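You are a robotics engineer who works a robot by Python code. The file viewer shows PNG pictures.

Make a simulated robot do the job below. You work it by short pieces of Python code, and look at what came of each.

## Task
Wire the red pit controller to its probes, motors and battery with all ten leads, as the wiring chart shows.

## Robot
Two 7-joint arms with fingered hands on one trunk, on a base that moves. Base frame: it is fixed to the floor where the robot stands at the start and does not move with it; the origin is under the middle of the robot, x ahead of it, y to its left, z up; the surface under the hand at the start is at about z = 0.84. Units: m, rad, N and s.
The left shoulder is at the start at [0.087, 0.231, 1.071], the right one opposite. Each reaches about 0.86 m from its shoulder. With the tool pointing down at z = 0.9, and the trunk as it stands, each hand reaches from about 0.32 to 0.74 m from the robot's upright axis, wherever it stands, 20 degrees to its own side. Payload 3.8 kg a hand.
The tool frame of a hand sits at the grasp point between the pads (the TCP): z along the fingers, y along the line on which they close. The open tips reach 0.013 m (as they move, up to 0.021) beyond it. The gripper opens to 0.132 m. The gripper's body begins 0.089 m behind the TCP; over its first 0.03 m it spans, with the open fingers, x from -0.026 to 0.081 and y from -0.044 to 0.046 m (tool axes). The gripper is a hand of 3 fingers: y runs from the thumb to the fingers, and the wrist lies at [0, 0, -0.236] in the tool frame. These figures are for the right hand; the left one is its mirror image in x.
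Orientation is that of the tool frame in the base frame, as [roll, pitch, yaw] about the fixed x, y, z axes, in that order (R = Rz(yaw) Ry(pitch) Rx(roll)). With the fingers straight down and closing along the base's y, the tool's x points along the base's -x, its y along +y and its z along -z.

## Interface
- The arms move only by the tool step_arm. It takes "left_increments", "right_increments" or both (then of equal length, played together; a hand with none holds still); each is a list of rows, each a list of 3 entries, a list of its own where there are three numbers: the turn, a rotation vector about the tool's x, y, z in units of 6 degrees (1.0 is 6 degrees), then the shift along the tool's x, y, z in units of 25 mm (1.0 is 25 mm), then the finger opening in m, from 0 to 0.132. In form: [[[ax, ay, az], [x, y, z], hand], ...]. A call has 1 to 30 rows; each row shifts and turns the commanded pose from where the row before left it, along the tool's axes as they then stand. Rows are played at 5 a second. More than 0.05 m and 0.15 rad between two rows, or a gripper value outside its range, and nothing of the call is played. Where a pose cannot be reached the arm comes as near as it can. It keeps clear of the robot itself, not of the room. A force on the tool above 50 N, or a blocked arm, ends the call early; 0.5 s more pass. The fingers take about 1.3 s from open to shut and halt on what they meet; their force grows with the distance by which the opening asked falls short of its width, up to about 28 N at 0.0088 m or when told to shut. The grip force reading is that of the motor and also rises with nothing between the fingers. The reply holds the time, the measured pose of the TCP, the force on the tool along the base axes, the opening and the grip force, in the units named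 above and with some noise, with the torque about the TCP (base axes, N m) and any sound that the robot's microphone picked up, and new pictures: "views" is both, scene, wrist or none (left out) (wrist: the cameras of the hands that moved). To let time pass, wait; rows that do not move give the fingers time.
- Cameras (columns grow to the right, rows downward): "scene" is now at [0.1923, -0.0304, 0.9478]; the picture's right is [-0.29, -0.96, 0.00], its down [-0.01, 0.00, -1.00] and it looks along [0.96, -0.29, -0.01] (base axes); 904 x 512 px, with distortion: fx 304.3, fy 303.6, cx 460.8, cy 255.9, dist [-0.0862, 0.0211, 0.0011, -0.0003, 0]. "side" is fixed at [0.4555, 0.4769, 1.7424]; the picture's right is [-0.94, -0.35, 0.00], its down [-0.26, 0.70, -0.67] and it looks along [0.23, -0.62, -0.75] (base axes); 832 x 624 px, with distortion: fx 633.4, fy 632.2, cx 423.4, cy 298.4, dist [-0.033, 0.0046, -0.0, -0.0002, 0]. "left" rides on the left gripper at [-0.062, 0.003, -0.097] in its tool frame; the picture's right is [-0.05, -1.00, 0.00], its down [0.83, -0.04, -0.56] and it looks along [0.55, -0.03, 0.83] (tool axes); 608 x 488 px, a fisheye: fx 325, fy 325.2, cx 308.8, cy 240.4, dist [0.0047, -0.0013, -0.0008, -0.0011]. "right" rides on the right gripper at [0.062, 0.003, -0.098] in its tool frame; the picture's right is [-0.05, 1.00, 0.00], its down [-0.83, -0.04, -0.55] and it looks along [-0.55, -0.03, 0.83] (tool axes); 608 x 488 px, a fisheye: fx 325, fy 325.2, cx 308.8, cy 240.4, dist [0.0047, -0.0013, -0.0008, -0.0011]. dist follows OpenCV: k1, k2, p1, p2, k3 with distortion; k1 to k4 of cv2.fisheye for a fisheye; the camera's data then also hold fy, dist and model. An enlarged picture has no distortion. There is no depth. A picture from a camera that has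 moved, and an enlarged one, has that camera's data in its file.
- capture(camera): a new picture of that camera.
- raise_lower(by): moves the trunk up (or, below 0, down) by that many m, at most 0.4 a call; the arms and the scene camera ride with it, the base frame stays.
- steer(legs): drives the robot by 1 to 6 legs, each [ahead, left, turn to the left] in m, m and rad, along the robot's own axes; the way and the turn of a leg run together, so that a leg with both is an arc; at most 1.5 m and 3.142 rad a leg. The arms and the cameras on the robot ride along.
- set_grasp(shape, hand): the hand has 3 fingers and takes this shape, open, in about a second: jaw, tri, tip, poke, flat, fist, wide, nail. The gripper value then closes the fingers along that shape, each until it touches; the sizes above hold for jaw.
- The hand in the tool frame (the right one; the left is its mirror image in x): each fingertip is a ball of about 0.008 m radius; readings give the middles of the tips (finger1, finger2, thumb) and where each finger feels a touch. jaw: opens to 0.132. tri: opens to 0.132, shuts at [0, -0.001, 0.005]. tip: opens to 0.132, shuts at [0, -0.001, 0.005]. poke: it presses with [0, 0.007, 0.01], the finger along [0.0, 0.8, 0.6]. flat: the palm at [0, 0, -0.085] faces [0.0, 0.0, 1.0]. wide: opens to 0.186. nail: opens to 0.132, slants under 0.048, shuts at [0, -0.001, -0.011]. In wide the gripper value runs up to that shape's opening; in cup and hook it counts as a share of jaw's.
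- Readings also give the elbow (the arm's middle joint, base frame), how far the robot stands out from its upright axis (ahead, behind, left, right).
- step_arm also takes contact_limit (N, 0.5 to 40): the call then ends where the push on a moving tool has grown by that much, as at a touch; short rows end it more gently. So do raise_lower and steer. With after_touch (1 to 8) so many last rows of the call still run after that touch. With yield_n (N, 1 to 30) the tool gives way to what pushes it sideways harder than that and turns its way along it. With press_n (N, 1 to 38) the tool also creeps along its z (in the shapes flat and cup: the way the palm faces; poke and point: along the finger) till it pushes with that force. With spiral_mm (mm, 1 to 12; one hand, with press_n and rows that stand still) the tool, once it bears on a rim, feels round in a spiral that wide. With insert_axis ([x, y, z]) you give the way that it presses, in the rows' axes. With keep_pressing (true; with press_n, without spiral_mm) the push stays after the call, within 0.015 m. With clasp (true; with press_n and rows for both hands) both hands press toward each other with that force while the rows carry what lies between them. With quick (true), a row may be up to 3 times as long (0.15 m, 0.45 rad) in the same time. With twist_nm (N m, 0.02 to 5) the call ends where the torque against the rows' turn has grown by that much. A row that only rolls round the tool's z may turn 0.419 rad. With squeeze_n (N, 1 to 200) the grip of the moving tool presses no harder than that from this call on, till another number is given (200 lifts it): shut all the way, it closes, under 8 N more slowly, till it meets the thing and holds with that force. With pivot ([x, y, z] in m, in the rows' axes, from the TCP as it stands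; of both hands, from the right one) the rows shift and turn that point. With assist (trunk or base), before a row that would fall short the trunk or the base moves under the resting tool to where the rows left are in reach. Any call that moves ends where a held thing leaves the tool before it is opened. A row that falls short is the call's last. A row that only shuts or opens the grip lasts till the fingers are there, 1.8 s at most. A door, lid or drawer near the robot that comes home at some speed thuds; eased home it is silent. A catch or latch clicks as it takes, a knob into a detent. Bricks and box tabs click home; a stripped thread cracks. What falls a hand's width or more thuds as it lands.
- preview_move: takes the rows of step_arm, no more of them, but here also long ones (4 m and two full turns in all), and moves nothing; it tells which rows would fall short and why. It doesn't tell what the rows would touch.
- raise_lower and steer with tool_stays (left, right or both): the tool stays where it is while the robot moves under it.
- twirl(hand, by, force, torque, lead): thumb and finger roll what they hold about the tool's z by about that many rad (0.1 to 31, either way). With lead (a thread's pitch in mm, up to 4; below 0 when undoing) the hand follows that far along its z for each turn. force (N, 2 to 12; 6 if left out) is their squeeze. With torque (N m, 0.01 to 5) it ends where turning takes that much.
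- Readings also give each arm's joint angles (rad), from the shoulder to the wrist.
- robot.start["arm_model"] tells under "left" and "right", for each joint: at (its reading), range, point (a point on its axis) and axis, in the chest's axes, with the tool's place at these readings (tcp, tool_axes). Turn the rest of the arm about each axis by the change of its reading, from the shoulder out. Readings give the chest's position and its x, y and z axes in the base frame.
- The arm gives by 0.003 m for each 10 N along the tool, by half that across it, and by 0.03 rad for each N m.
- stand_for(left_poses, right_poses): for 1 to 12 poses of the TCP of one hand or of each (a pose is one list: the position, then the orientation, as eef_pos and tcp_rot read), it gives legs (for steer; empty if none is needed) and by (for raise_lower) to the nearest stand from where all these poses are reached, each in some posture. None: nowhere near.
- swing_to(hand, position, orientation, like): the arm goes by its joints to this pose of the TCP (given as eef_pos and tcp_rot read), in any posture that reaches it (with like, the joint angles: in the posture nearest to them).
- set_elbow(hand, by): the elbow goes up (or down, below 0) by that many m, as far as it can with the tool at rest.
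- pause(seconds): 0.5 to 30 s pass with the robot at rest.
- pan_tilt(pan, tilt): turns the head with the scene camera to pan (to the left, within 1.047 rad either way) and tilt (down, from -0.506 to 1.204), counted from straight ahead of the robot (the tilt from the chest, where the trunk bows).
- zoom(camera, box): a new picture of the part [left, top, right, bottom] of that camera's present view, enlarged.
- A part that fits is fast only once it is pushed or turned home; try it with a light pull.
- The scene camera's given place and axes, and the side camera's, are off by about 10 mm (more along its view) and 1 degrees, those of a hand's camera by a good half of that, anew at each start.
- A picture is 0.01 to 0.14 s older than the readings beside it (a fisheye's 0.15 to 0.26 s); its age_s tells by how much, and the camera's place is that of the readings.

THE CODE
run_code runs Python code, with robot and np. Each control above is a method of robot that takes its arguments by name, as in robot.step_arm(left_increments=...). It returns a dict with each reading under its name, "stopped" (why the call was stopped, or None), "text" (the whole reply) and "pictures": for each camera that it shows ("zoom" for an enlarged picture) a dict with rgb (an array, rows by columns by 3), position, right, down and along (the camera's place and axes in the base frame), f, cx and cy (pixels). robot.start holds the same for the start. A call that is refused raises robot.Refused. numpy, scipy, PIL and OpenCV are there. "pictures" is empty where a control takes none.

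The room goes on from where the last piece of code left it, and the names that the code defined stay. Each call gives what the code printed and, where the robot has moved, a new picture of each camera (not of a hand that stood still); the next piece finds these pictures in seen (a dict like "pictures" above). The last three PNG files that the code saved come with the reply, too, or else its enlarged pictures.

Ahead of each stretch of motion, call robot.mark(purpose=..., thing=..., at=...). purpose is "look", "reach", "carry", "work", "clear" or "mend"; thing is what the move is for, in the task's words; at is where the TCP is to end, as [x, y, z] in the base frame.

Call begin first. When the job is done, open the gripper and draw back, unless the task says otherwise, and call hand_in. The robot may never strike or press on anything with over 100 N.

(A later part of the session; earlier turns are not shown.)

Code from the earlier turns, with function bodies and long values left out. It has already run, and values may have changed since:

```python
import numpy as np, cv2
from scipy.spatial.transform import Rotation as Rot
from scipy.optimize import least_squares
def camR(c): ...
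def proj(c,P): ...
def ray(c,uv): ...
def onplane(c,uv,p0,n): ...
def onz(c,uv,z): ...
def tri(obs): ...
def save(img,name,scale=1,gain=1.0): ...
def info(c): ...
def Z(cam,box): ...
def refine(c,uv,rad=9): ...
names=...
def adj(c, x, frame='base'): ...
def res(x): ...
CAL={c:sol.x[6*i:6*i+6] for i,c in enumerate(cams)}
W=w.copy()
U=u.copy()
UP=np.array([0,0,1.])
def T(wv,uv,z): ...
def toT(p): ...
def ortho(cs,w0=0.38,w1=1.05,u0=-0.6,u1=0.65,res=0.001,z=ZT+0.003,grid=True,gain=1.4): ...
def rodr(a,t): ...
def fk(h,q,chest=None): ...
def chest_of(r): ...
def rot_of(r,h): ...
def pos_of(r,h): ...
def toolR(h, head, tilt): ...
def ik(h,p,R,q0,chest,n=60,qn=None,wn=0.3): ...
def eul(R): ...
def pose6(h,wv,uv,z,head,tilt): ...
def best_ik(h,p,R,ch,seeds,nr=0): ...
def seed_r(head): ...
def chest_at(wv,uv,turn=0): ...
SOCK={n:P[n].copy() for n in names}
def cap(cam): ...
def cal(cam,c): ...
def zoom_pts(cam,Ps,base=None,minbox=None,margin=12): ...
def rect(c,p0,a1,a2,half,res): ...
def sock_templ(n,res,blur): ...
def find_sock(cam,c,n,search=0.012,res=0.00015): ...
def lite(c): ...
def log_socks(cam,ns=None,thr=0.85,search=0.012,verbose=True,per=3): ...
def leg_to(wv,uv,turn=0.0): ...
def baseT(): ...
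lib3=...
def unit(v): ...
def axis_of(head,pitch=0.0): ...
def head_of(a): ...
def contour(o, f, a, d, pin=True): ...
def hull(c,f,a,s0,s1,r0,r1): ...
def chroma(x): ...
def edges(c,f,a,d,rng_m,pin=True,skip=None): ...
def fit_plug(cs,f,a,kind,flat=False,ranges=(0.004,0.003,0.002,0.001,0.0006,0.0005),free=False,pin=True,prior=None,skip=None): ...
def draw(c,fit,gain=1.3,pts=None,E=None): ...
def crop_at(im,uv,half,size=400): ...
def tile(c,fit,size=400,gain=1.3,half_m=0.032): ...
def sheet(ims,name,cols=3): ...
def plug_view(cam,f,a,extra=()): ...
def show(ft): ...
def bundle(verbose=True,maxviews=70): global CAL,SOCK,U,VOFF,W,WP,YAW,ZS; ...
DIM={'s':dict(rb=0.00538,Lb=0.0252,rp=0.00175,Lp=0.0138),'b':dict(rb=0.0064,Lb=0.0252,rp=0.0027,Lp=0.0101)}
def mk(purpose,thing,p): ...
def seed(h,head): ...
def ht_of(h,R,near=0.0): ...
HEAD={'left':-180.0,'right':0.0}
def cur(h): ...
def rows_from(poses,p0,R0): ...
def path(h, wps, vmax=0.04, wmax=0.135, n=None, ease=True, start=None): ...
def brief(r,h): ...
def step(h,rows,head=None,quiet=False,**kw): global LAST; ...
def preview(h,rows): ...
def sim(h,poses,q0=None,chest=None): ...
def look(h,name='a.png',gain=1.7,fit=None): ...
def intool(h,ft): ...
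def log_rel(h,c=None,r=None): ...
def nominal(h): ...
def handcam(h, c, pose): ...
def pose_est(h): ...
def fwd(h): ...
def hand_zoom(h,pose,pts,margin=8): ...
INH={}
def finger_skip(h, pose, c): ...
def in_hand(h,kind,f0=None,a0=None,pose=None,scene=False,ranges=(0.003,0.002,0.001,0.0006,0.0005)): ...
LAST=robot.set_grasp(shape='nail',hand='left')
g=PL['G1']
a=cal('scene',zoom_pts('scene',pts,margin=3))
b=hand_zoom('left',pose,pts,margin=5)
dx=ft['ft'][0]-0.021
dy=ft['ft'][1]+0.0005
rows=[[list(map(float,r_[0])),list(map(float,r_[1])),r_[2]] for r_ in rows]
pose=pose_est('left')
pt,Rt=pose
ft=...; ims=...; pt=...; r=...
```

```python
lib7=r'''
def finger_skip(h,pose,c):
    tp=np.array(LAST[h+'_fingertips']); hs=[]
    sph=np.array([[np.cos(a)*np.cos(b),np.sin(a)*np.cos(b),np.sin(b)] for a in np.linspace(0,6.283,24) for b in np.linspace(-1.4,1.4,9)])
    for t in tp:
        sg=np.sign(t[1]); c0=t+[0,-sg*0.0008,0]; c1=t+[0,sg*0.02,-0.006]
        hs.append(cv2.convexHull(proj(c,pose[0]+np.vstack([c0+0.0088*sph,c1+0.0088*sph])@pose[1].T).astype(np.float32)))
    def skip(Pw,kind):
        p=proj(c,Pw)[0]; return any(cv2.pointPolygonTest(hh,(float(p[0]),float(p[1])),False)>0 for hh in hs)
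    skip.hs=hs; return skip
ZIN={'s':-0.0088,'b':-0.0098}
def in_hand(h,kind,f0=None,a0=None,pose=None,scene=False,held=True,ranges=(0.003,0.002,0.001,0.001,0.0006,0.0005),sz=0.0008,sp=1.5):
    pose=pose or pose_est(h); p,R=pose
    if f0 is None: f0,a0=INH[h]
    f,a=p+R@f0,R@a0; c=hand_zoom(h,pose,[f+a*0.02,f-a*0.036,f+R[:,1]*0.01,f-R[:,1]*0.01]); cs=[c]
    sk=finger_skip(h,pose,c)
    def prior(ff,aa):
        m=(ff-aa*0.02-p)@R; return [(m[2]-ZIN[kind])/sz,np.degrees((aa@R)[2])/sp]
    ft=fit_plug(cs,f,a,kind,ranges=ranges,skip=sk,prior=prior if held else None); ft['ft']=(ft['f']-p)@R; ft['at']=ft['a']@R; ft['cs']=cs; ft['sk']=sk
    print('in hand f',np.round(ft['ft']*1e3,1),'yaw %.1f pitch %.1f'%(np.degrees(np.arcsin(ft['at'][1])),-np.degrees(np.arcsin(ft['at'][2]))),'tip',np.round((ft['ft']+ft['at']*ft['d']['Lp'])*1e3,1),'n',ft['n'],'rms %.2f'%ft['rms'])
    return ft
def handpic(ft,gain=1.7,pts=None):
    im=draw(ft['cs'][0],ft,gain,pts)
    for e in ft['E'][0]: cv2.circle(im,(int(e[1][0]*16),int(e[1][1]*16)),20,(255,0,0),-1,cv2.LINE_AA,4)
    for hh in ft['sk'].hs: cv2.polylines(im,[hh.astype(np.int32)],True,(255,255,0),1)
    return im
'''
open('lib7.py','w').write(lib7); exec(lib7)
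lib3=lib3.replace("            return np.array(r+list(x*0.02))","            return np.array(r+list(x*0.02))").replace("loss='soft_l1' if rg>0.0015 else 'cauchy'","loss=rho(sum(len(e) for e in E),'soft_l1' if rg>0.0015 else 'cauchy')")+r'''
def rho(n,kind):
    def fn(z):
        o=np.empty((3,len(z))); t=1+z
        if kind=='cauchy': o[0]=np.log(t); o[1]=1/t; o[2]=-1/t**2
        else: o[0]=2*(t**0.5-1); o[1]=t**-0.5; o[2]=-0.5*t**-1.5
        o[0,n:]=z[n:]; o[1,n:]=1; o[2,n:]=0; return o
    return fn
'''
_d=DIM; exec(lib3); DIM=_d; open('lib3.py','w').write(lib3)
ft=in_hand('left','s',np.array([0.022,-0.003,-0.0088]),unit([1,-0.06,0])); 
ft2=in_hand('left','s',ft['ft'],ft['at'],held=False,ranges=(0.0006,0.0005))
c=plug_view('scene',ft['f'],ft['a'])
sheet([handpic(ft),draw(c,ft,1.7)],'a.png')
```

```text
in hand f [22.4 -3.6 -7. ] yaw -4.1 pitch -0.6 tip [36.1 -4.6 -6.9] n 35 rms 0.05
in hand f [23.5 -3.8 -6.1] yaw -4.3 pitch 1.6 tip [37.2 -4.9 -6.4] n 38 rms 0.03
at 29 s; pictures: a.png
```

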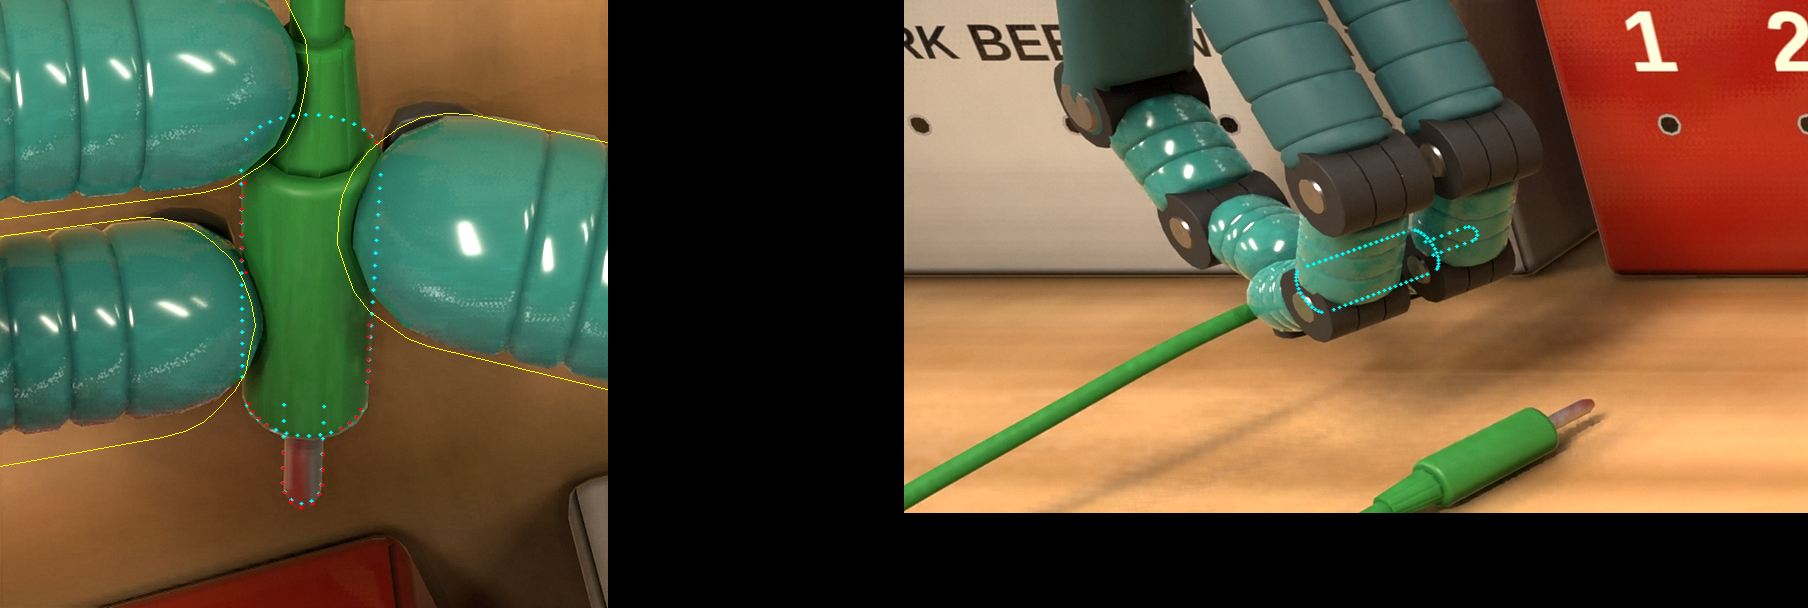

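```python
lib8=r'''
def align_pose(h,sock,gap,kind,roll=0.0):
    f0,a0=INH[h]; R0=toolR(h,0,0); a=R0@a0; v=np.cross(a,W); R=Rot.from_rotvec(v/max(np.linalg.norm(v),1e-9)*np.arccos(np.clip(a@W,-1,1))).as_matrix()@R0
    R=Rot.from_rotvec(W*np.radians(roll)).as_matrix()@R
    tip=f0+a0*DIM[kind]['Lp']; return SOCK[sock]-W*gap-R@tip,R
def wp_of(h,p,R,grip,near=0.0):
    hd,ti,dl=ht_of(h,R,near); return (p,hd,ti,grip,dl)
def start_of(h,pose=None):
    p,R=pose or pose_est(h); hd,ti,dl=ht_of(h,R,HEAD[h]); return p,R,hd,ti,dl
def localize(h,ns=None,verbose=True,search=0.008):
    # tool pose from the sockets that the hand camera sees, with the readings as a weak prior
    pose=pose_est(h); base=handcam(h,cap(h),pose); obs=[]; cand=[]
    for n in (ns or names):
        uv=proj(base,SOCK[n])[0]; d=unit(SOCK[n]-base['position'])
        if 12<uv[0]<596 and 12<uv[1]<476 and d@base['along']>0.55 and d@W>0.3: cand.append(n)
    for n in cand:
        z=hand_zoom(h,pose,[SOCK[n]]); zz=dict(z); sv=CAL[h]; 
        f=find_sock('none',zz,n,search)
        if f and f['score']>(0.88 if n!='DCOUT' else 0.6): obs.append((n,z,f))
    def mv(z,x):
        dR=Rot.from_rotvec(x[3:]).as_matrix(); c=dict(z); c['position']=pose[0]+x[:3]+dR@(z['position']-pose[0])
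        for k in('right','down','along'): c[k]=dR@z[k]
        return c
    def rs(x):
        r=list(x/np.array([.0008]*3+[.0012]*3))
        for n,z,f in obs: r+=list((proj(mv(z,x),SOCK[n])[0]-f['uv'])/z['f']*np.linalg.norm(SOCK[n]-z['position'])/0.00015)
        return np.array(r)
    s=least_squares(rs,np.zeros(6),x_scale=1e-3,loss='soft_l1',f_scale=2); x=s.x
    if verbose: print('localize',[(n,np.round(f['off']*1e3,1).tolist()) for n,_,f in obs],'shift',np.round(toT(x[:3])*1e3,1),'res %.1f'%(np.abs(s.fun[6:]).max()*0.15 if obs else 0))
    return (pose[0]+x[:3],Rot.from_rotvec(x[3:]).as_matrix()@pose[1]),obs
def tip_error(h,sock,kind,**kw):
    pose,obs=localize(h); ft=in_hand(h,kind,pose=pose,**kw); tip=ft['f']+ft['a']*ft['d']['Lp']; e=toT(tip-SOCK[sock])
    print('tip - socket (w,u,z) mm',np.round(e*1e3,1),'head %.1f pitch %.1f'%head_of(ft['a']))
    c=hand_zoom(h,pose,[ft['f']-ft['a']*0.03,SOCK[sock]+UP*0.008,ft['f']+U*0.015,ft['f']-U*0.015])
    s=cal('scene',zoom_pts('scene',[SOCK[sock]+UP*0.015,SOCK[sock]-UP*0.015,ft['f']-ft['a']*0.04])); ft['sc']=s
    sheet([draw(c,ft,1.7,[SOCK[sock]]),draw(s,ft,1.7,[SOCK[sock]])],'a.png'); return pose,ft,e
def toolrows(R,dp,n,grip,rot=None):
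    d=R.T@np.array(dp)/0.025/n; w=np.zeros(3) if rot is None else R.T@np.array(rot)/np.radians(6)/n
    return [[[float(x) for x in w],[float(x) for x in d],float(grip)] for _ in range(n)]
def still(n,grip): return [[[0,0,0],[0,0,0],float(grip)] for _ in range(n)]
'''
open('lib8.py','w').write(lib8); exec(lib8)
INH['left']=(ft['ft'],ft['at'])
p,R=align_pose('left','BEEF',0.010,'s'); print(toT(p))
mk('carry','green lead, first plug to BEEF',p)
st=start_of('left')
rows,ps,he=path('left',[(T(0.842,0.285,0.879),-10,0,0.0),wp_of('left',p,R,0.0)],vmax=0.022,start=st)
pv=preview('left',rows); print(len(rows),pv)
if pv.startswith('every'):
    r=step('left',rows,head=he); log_rel('left')
    pose,ft,e=tip_error('left','BEEF','s')
```

```text
[0.8633 0.3226 0.8776]
7 every row is in reach
left fingertips at the last pose, as now bent (base frame): [[0.904, 0.06, 0.888], [0.926, 0.051, 0.889], [0.923, 0.077, 0.891]]
t=31.0 left T=[0.8621 0.3231 0.8792] head -4.1 tilt 0.1 roll [-0.1 -0.  -0. ] F(w,u,z)=[-0.3 -1.3  0.4] width 0.0056 gf 5.1 q=[ 1.84  1.12 -1.94  1.15 -1.11  1.16  1.76] stop=None
   > left_touch: [[-0.011, 0.0028, -0.0097], [0.0106, 0.0049, -0.0081], [0.001, -0.0058, -0.0103]]
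   > left joints allow a turn about the tool's z of: [4.712, -1.396]
localize [('PIT', [2.200000047683716, -2.200000047683716]), ('PORK', [0.699999988079071, -2.299999952316284]), ('BEEF', [0.10000000149011612, -2.200000047683716]), ('WINGS', [-0.6000000238418579, -2.299999952316284]), ('1', [-2.5999999046325684, -2.4000000953674316]), ('2', [-3.200000047683716, -2.4000000953674316])] shift [1.9 0.  0.7] res 0.1
in hand f [22.1 -3.9 -7.4] yaw -4.7 pitch -0.7 tip [35.9 -5.  -7.2] n 36 rms 0.05
tip - socket (w,u,z) mm [-9.5  0.9  2.2] head 0.5 pitch -0.5
at 31 s; pictures: scene, left, side, a.png
```

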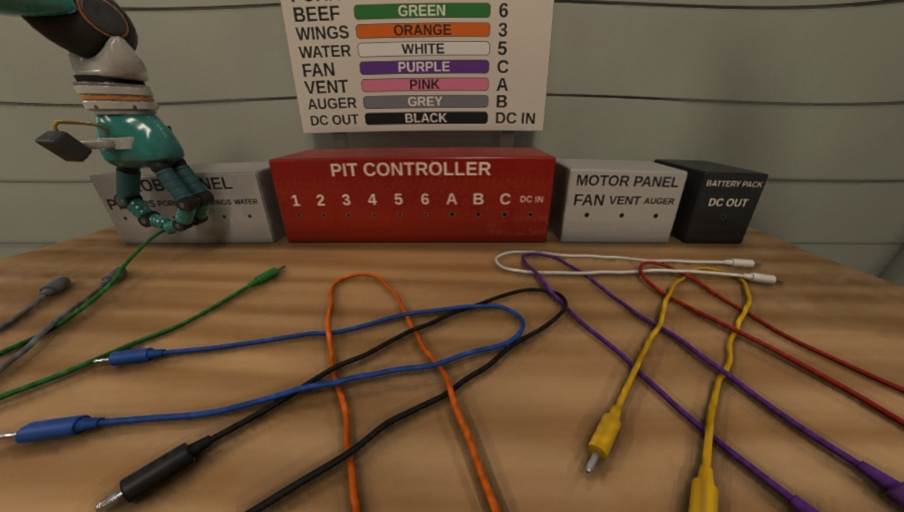

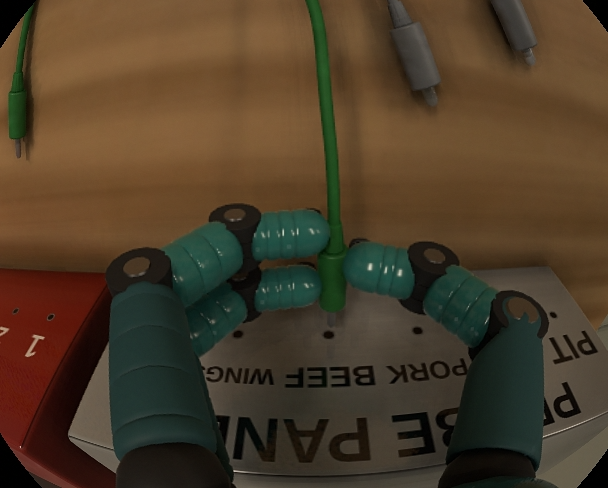

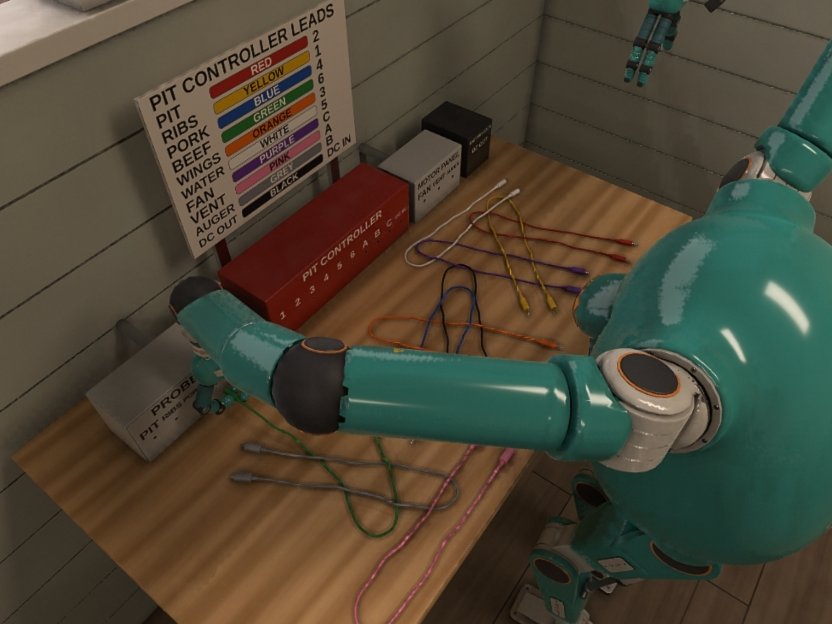

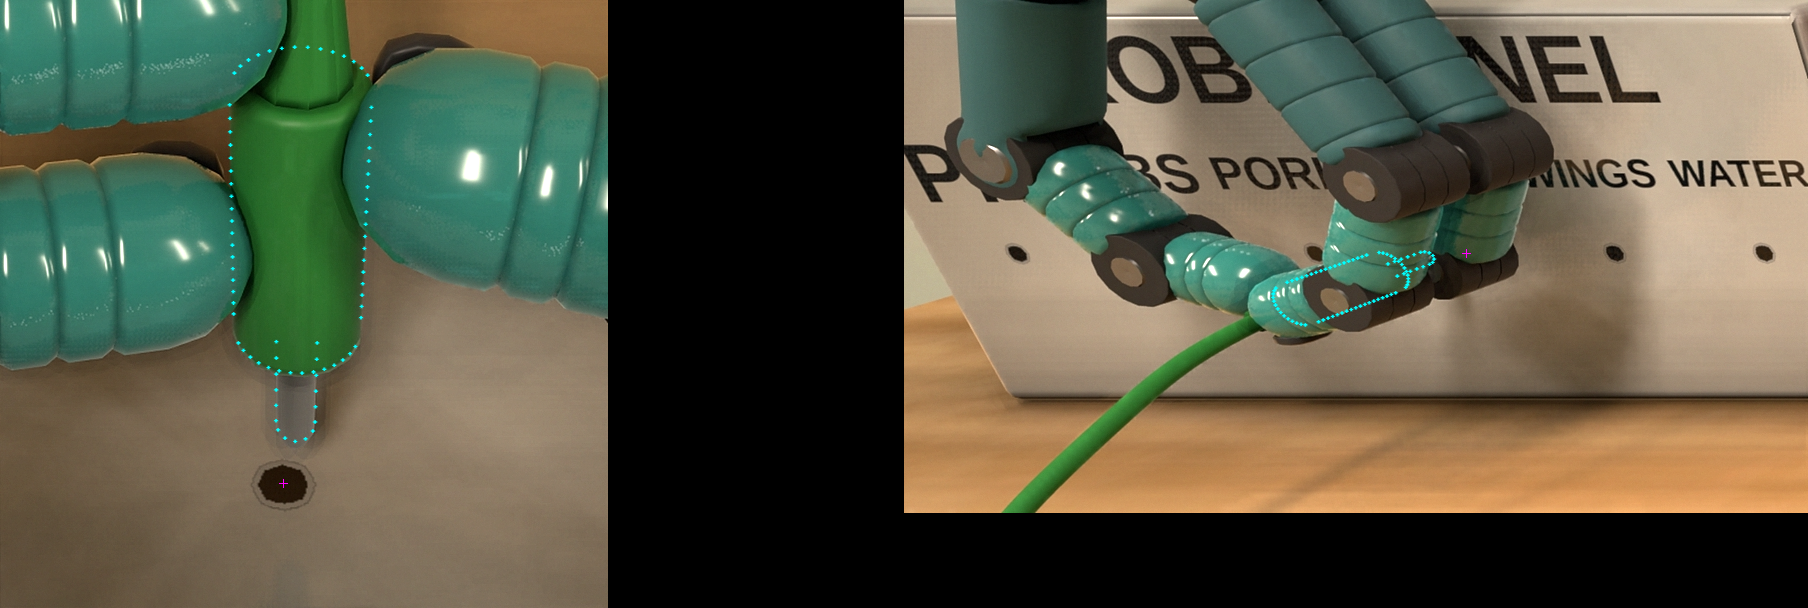

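```python
c=plug_view('side',ft['f'],ft['a'],extra=[SOCK['BEEF']]); m=proj(c,ft['f'])[0]
sheet([crop_at(draw(c,None,2.0),m,170,700),crop_at(draw(c,ft,2.0,[SOCK['BEEF']]),m,170,700)],'a.png')
```

```text
at 31 s; pictures: a.png
```

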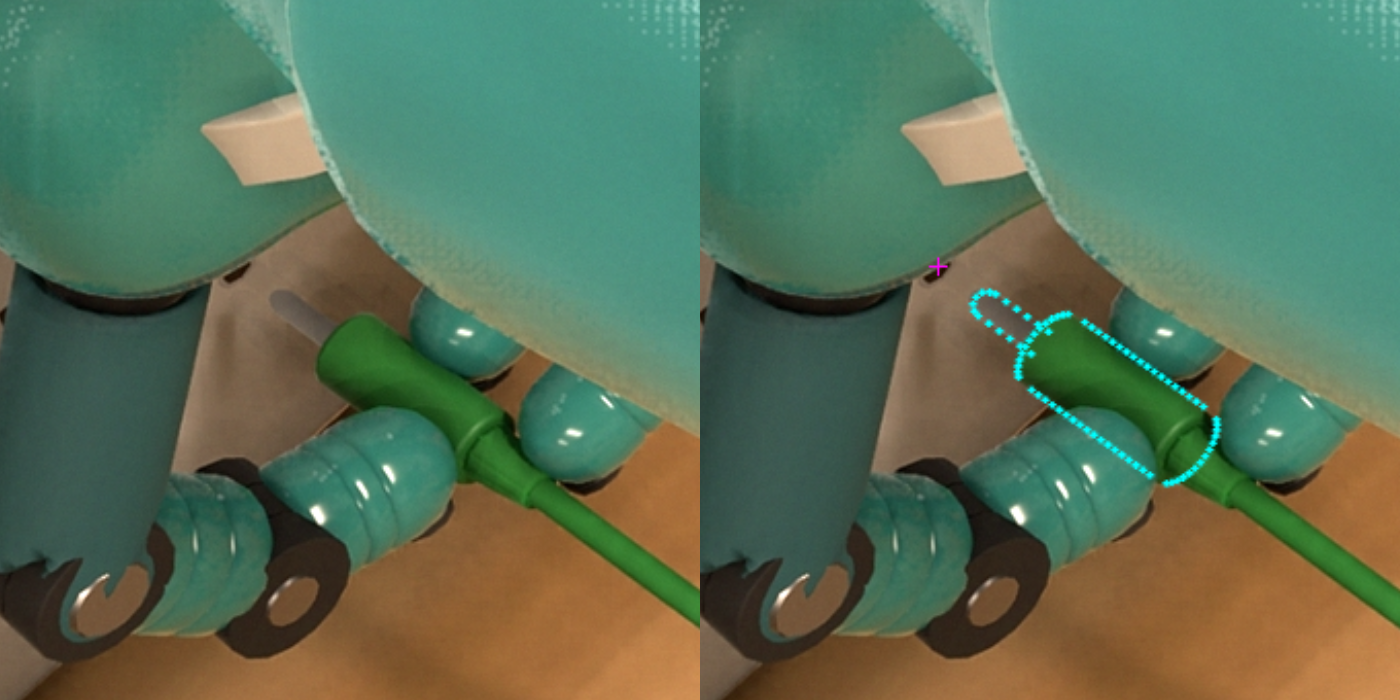

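```python
INH['left']=(ft['ft'],ft['at']); R=pose[1]
mk('work','green lead, first plug into BEEF',pose[0]-T(*e)+W*0.008)
rows=toolrows(R,W*0.003-U*e[1]-UP*e[2],1,0)+toolrows(R,W*0.003,1,0)+toolrows(R,W*0.0115,6,0)
r=step('left',rows,contact_limit=3); log_rel('left'); print(r['left_torque'])
pose,ft,e=tip_error('left','BEEF','s')
```

```text
t=33.5 left T=[0.8759 0.3217 0.8752] head -4.3 tilt 0.2 roll [ 0.1 -0.   0. ] F(w,u,z)=[-0.2 -0.3 -0.4] width 0.0053 gf 4.7 q=[ 1.82  1.07 -1.93  1.05 -1.09  1.18  1.72] stop=stopped in row 8 (left hand): the force on the tool changed by as much as was asked; the commanded pose now lies on the row's line, as far along as the tool got
   > left_touch: [[-0.0114, 0.0029, -0.0078], [0.0107, 0.0032, -0.0091], [0.0019, -0.0057, -0.0095]]
   > left joints allow a turn about the tool's z of: [4.712, -1.396]
   > stopped in row 8 (left hand): the force on the tool changed by as much as was asked; the commanded pose now lies on the row's line, as far along as the tool got
[0.01, 0.0, 0.02]
localize [('PIT', [1.2000000476837158, -2.5]), ('1', [-2.700000047683716, -2.9000000953674316])] shift [1.4 0.4 1.4] res 0.0
in hand f [20.2 -3.8 -7.7] yaw -4.9 pitch -1.5 tip [34.  -5.  -7.4] n 32 rms 0.05
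tip - socket (w,u,z) mm [ 2.9 -0.1 -0.9] head 0.6 pitch -1.2
at 33 s; pictures: scene, left, side, a.png
```

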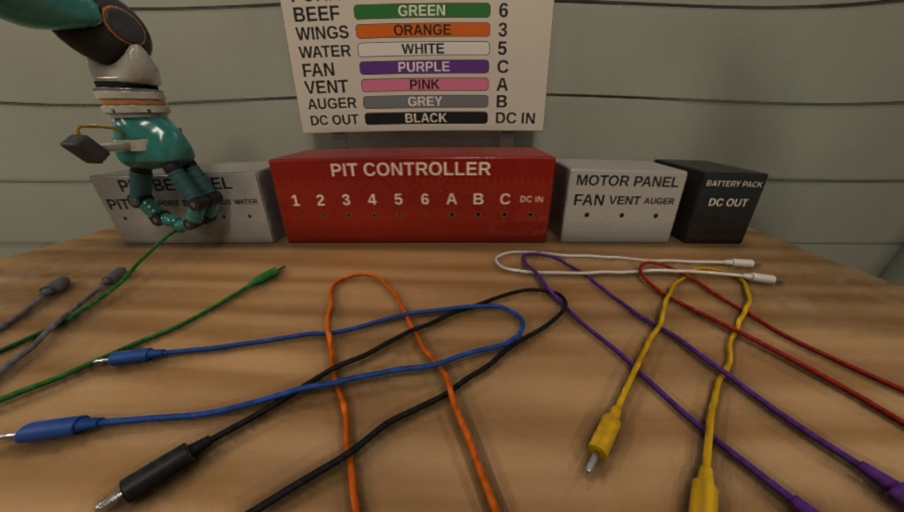

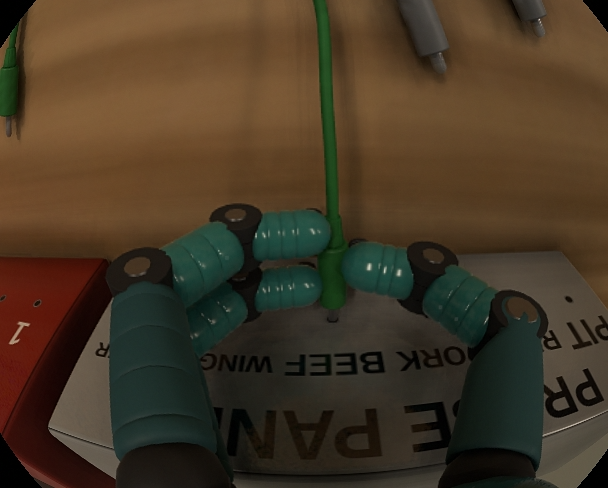

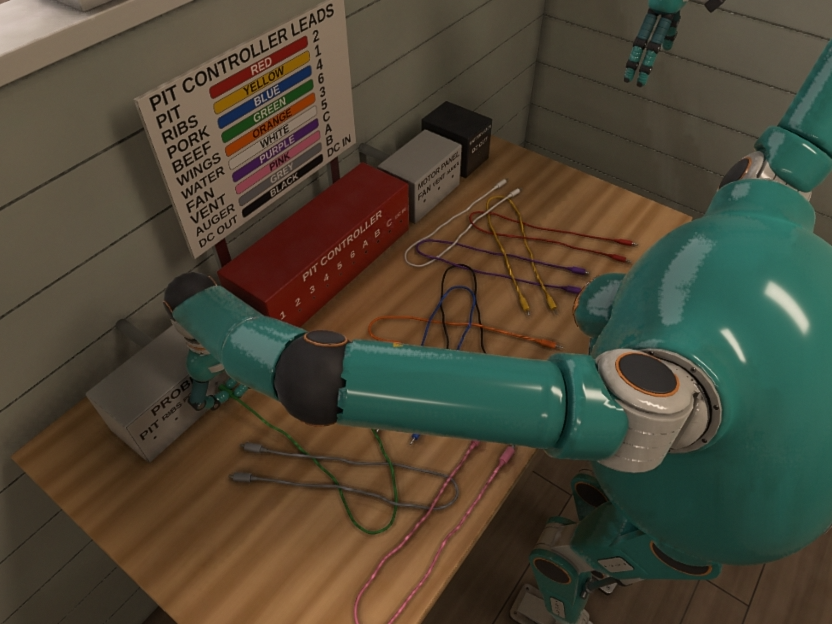

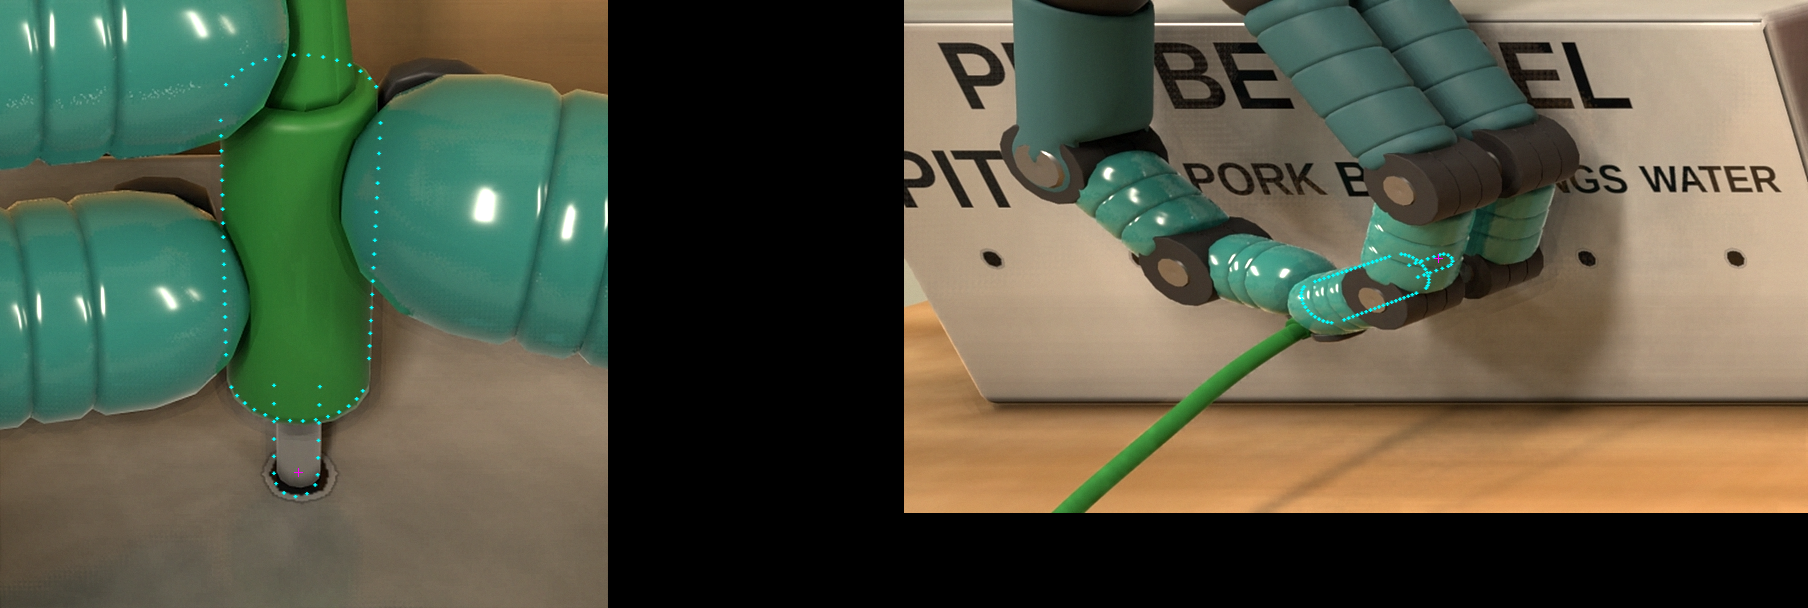

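```python
INH['left']=(ft['ft'],ft['at'])
mk('work','green lead, first plug into BEEF',pose[0]+W*0.011)
r=step('left',still(3,0),squeeze_n=20); print(r['left_fingertips'])
pose,ft,e=tip_error('left','BEEF','s')
```

```text
t=34.5 left T=[0.8768 0.3215 0.8762] head -4.1 tilt 0.2 roll [-0.1 -0.  -0. ] F(w,u,z)=[-1.3  0.9 -1.4] width 0.0024 gf 19.7 q=[ 1.82  1.07 -1.93  1.05 -1.09  1.18  1.72] stop=None
   > left_mean force: [0.55, 0.44, -0.61]
   > left_touch: [[-0.0085, 0.0028, -0.0046], [0.0108, 0.0033, -0.0091], [0.0033, -0.0058, -0.007]]
   > right_mean force: [-0.17, -0.07, 0.11]
   > left joints allow a turn about the tool's z of: [4.712, -1.396]
[[-0.0123, 0.0085, -0.0105], [0.0118, 0.0095, -0.0116], [-0.0003, -0.0116, -0.0123]]
localize [('PIT', [1.2999999523162842, -2.0999999046325684]), ('1', [-3.200000047683716, -1.7999999523162842])] shift [1.6 0.8 0.5] res 0.0
in hand f [20.1 -3.6 -7.6] yaw -3.9 pitch -1.7 tip [33.8 -4.5 -7.2] n 29 rms 0.05
tip - socket (w,u,z) mm [ 2.5 -0.2 -0.6] head -0.3 pitch -1.5
at 34 s; pictures: scene, side, a.png
```

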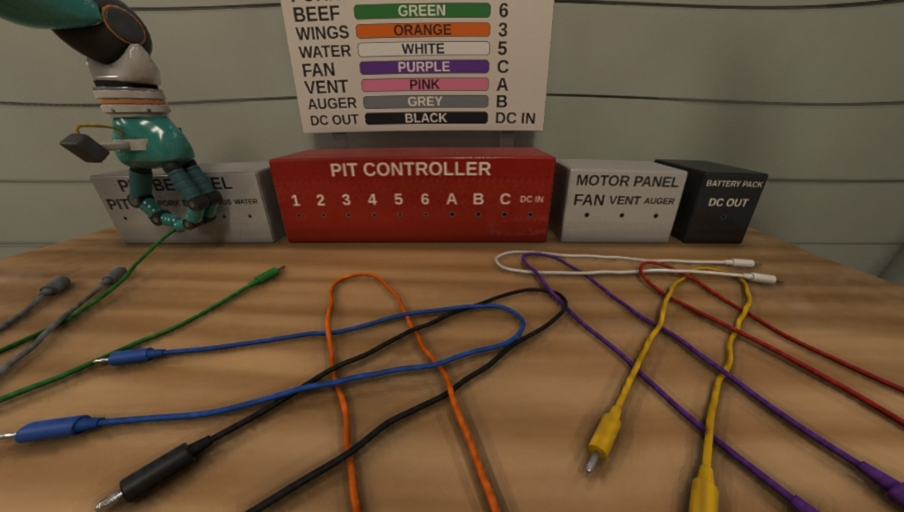

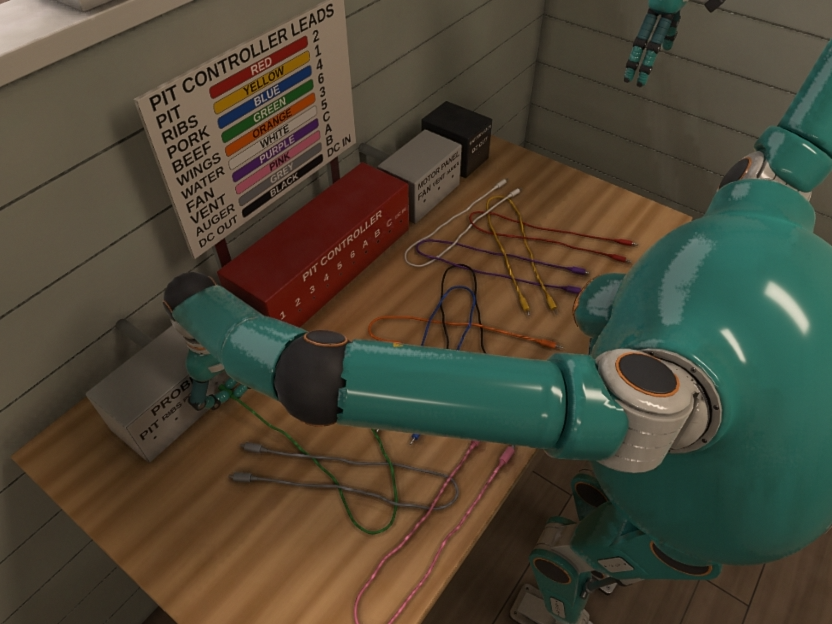

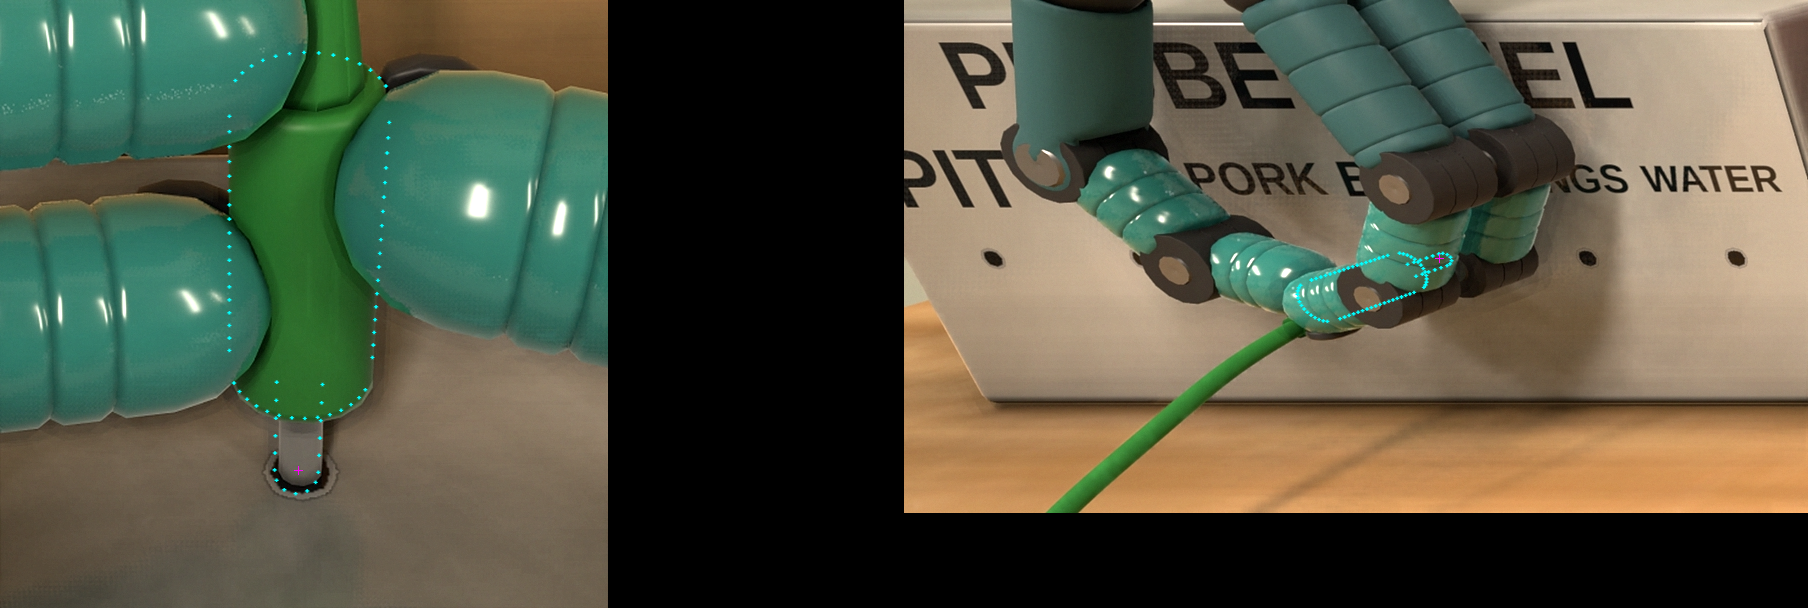

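```python
R=pose[1]
rows=toolrows(R,W*0.015+UP*0.0004,9,0)
r=step('left',rows,contact_limit=12); log_rel('left'); print(r['left_torque'],r['left_fingertips'])
pose,ft,e=tip_error('left','BEEF','s')
```

```text
t=36.5 left T=[0.8798 0.3235 0.8749] head -4.1 tilt 0.2 roll [-0.2 -0.  -0. ] F(w,u,z)=[-3.3  1.7  2.2] width 0.0021 gf 19.9 q=[ 1.81  1.05 -1.92  1.01 -1.09  1.19  1.7 ] stop=stopped in row 8 (left hand): the force on the tool changed by as much as was asked; the commanded pose now lies on the row's line, as far along as the tool got
   > left_touch: [[-0.0099, 0.0033, -0.0053], [0.0108, 0.0033, -0.0091], [0.0017, -0.007, -0.0068]]
   > left joints allow a turn about the tool's z of: [4.712, -1.396]
   > stopped in row 8 (left hand): the force on the tool changed by as much as was asked; the commanded pose now lies on the row's line, as far along as the tool got
[-0.04, -0.02, 0.03] [[-0.0123, 0.0085, -0.0105], [0.0118, 0.0095, -0.0116], [0.0003, -0.011, -0.0115]]
localize [('PIT', [2.4000000953674316, -2.799999952316284]), ('1', [-2.5, -2.299999952316284])] shift [1.7 0.1 1. ] res 0.1
in hand f [19.4 -3.4 -8.2] yaw -3.8 pitch -0.7 tip [33.1 -4.3 -8. ] n 20 rms 0.03
tip - socket (w,u,z) mm [ 5.8  0.1 -0.3] head -0.4 pitch -0.6
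at 36 s; pictures: scene, left, side, a.png
```

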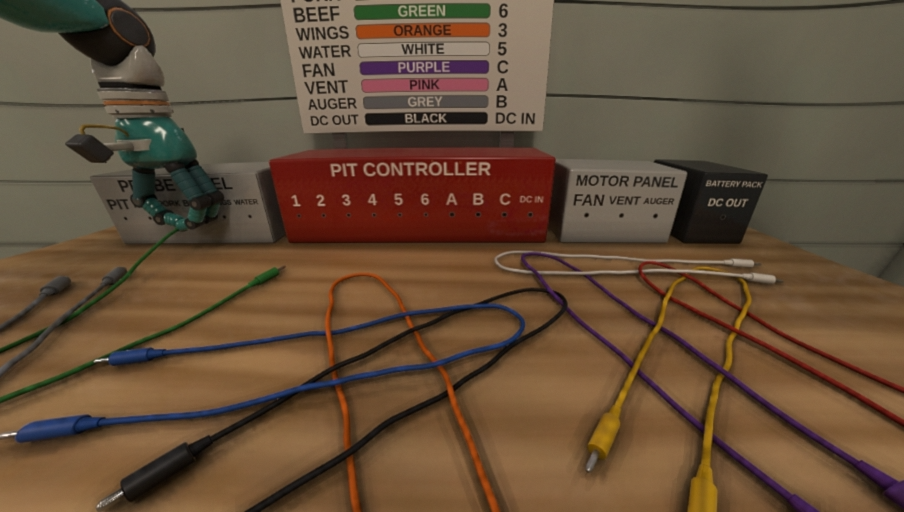

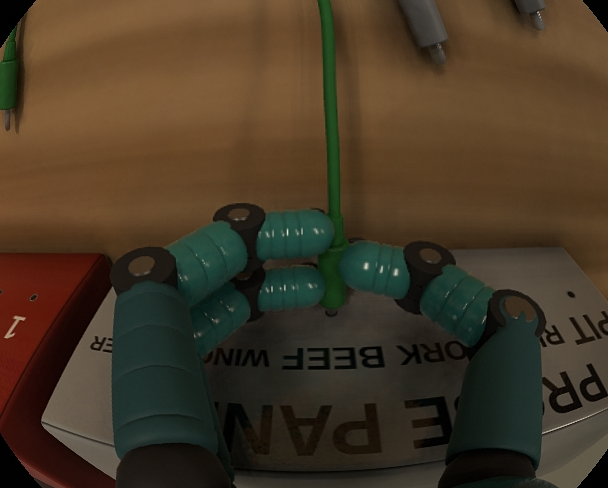

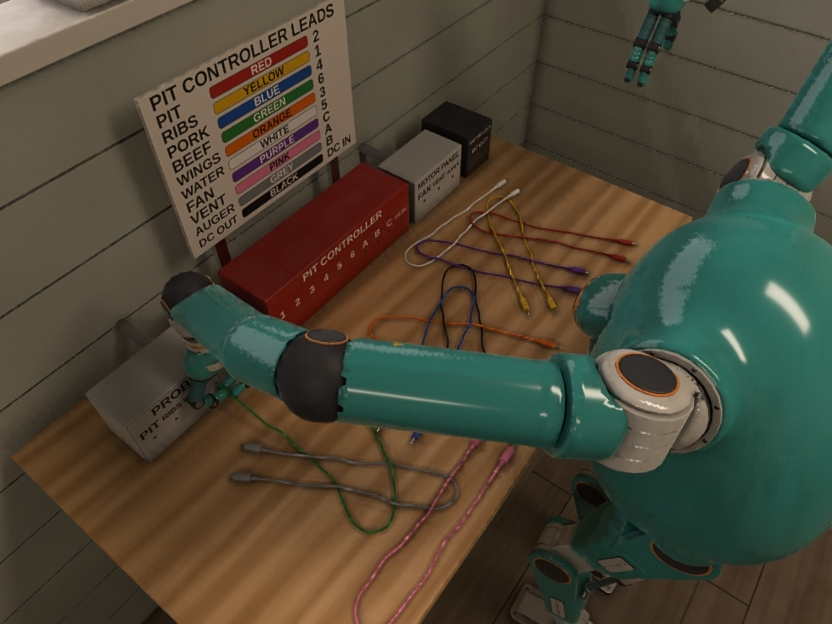

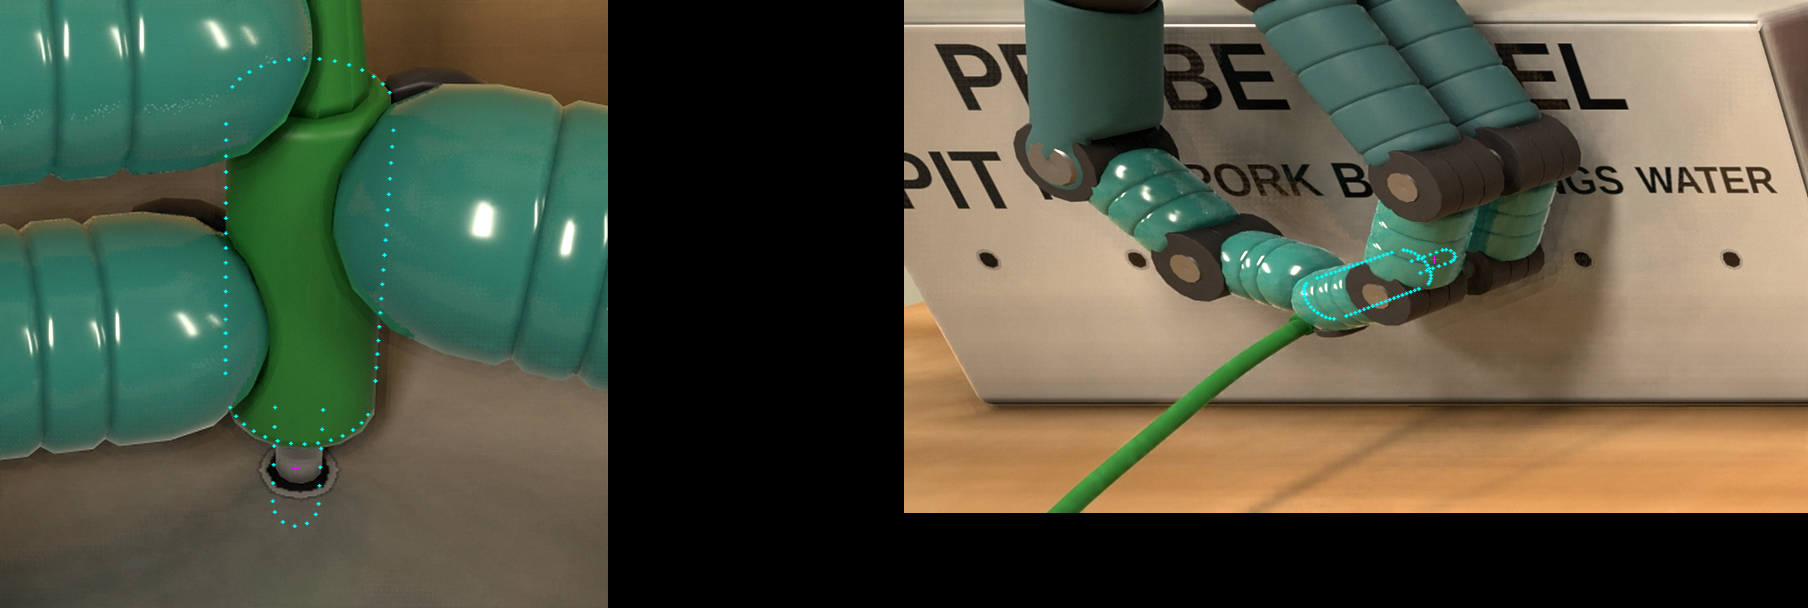

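```python
INH['left']=(ft['ft'],ft['at'])
log_socks('scene',['PIT','WINGS','WATER','1','2']); 
R=pose[1]; ax=[float(x) for x in R.T@W]
mk('work','green lead, first plug into BEEF',pose[0]+W*0.008)
r=step('left',still(8,0),press_n=16,insert_axis=ax,squeeze_n=200); log_rel('left'); print(r['left_torque'],r['left_fingertips'])
pose,ft,e=tip_error('left','BEEF','s')
log_socks('scene',['PIT','WINGS','WATER','1','2']); 
```

```text
scene PIT(0.2,-0.1|0.99) WINGS(0.1,0.0|0.96) WATER(0.1,0.0|0.99) 1(0.1,-0.0|0.98) 2(0.1,-0.0|0.98)
t=38.3 left T=[0.8808 0.3222 0.8748] head -4.1 tilt 0.1 roll [-0.1 -0.  -0. ] F(w,u,z)=[-16.9   0.2   2.2] width 0.0018 gf 28.3 q=[ 1.81  1.04 -1.92  0.99 -1.08  1.2   1.69] stop=None
   > left_mean force: [-13.24, 3.72, 2.37]
   > left_touch: [[-0.0094, 0.0027, -0.0053], [0.0116, 0.004, -0.009], [0.0009, -0.005, -0.0083]]
   > right_mean force: [0.03, -0.31, -0.06]
   > left joints allow a turn about the tool's z of: [4.712, -1.396]
[-0.03, -0.12, 0.06] [[-0.0123, 0.0085, -0.0105], [0.0118, 0.0095, -0.0116], [0.0003, -0.011, -0.0115]]
localize [('PIT', [2.0, -2.799999952316284]), ('1', [-3.299999952316284, -3.0])] shift [1.8 0.3 1.2] res 0.0
in hand f [19.1 -3.2 -8.3] yaw -3.3 pitch -0.6 tip [32.9 -3.9 -8.1] n 22 rms 0.03
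tip - socket (w,u,z) mm [ 6.2 -0.1 -0.4] head -0.8 pitch -0.6
scene PIT(0.4,0.0|0.99) WINGS(0.3,0.1|0.95) WATER(0.3,0.1|0.99) 1(0.3,0.1|0.97) 2(0.2,0.1|0.97)
at 38 s; pictures: scene, side, a.png
```

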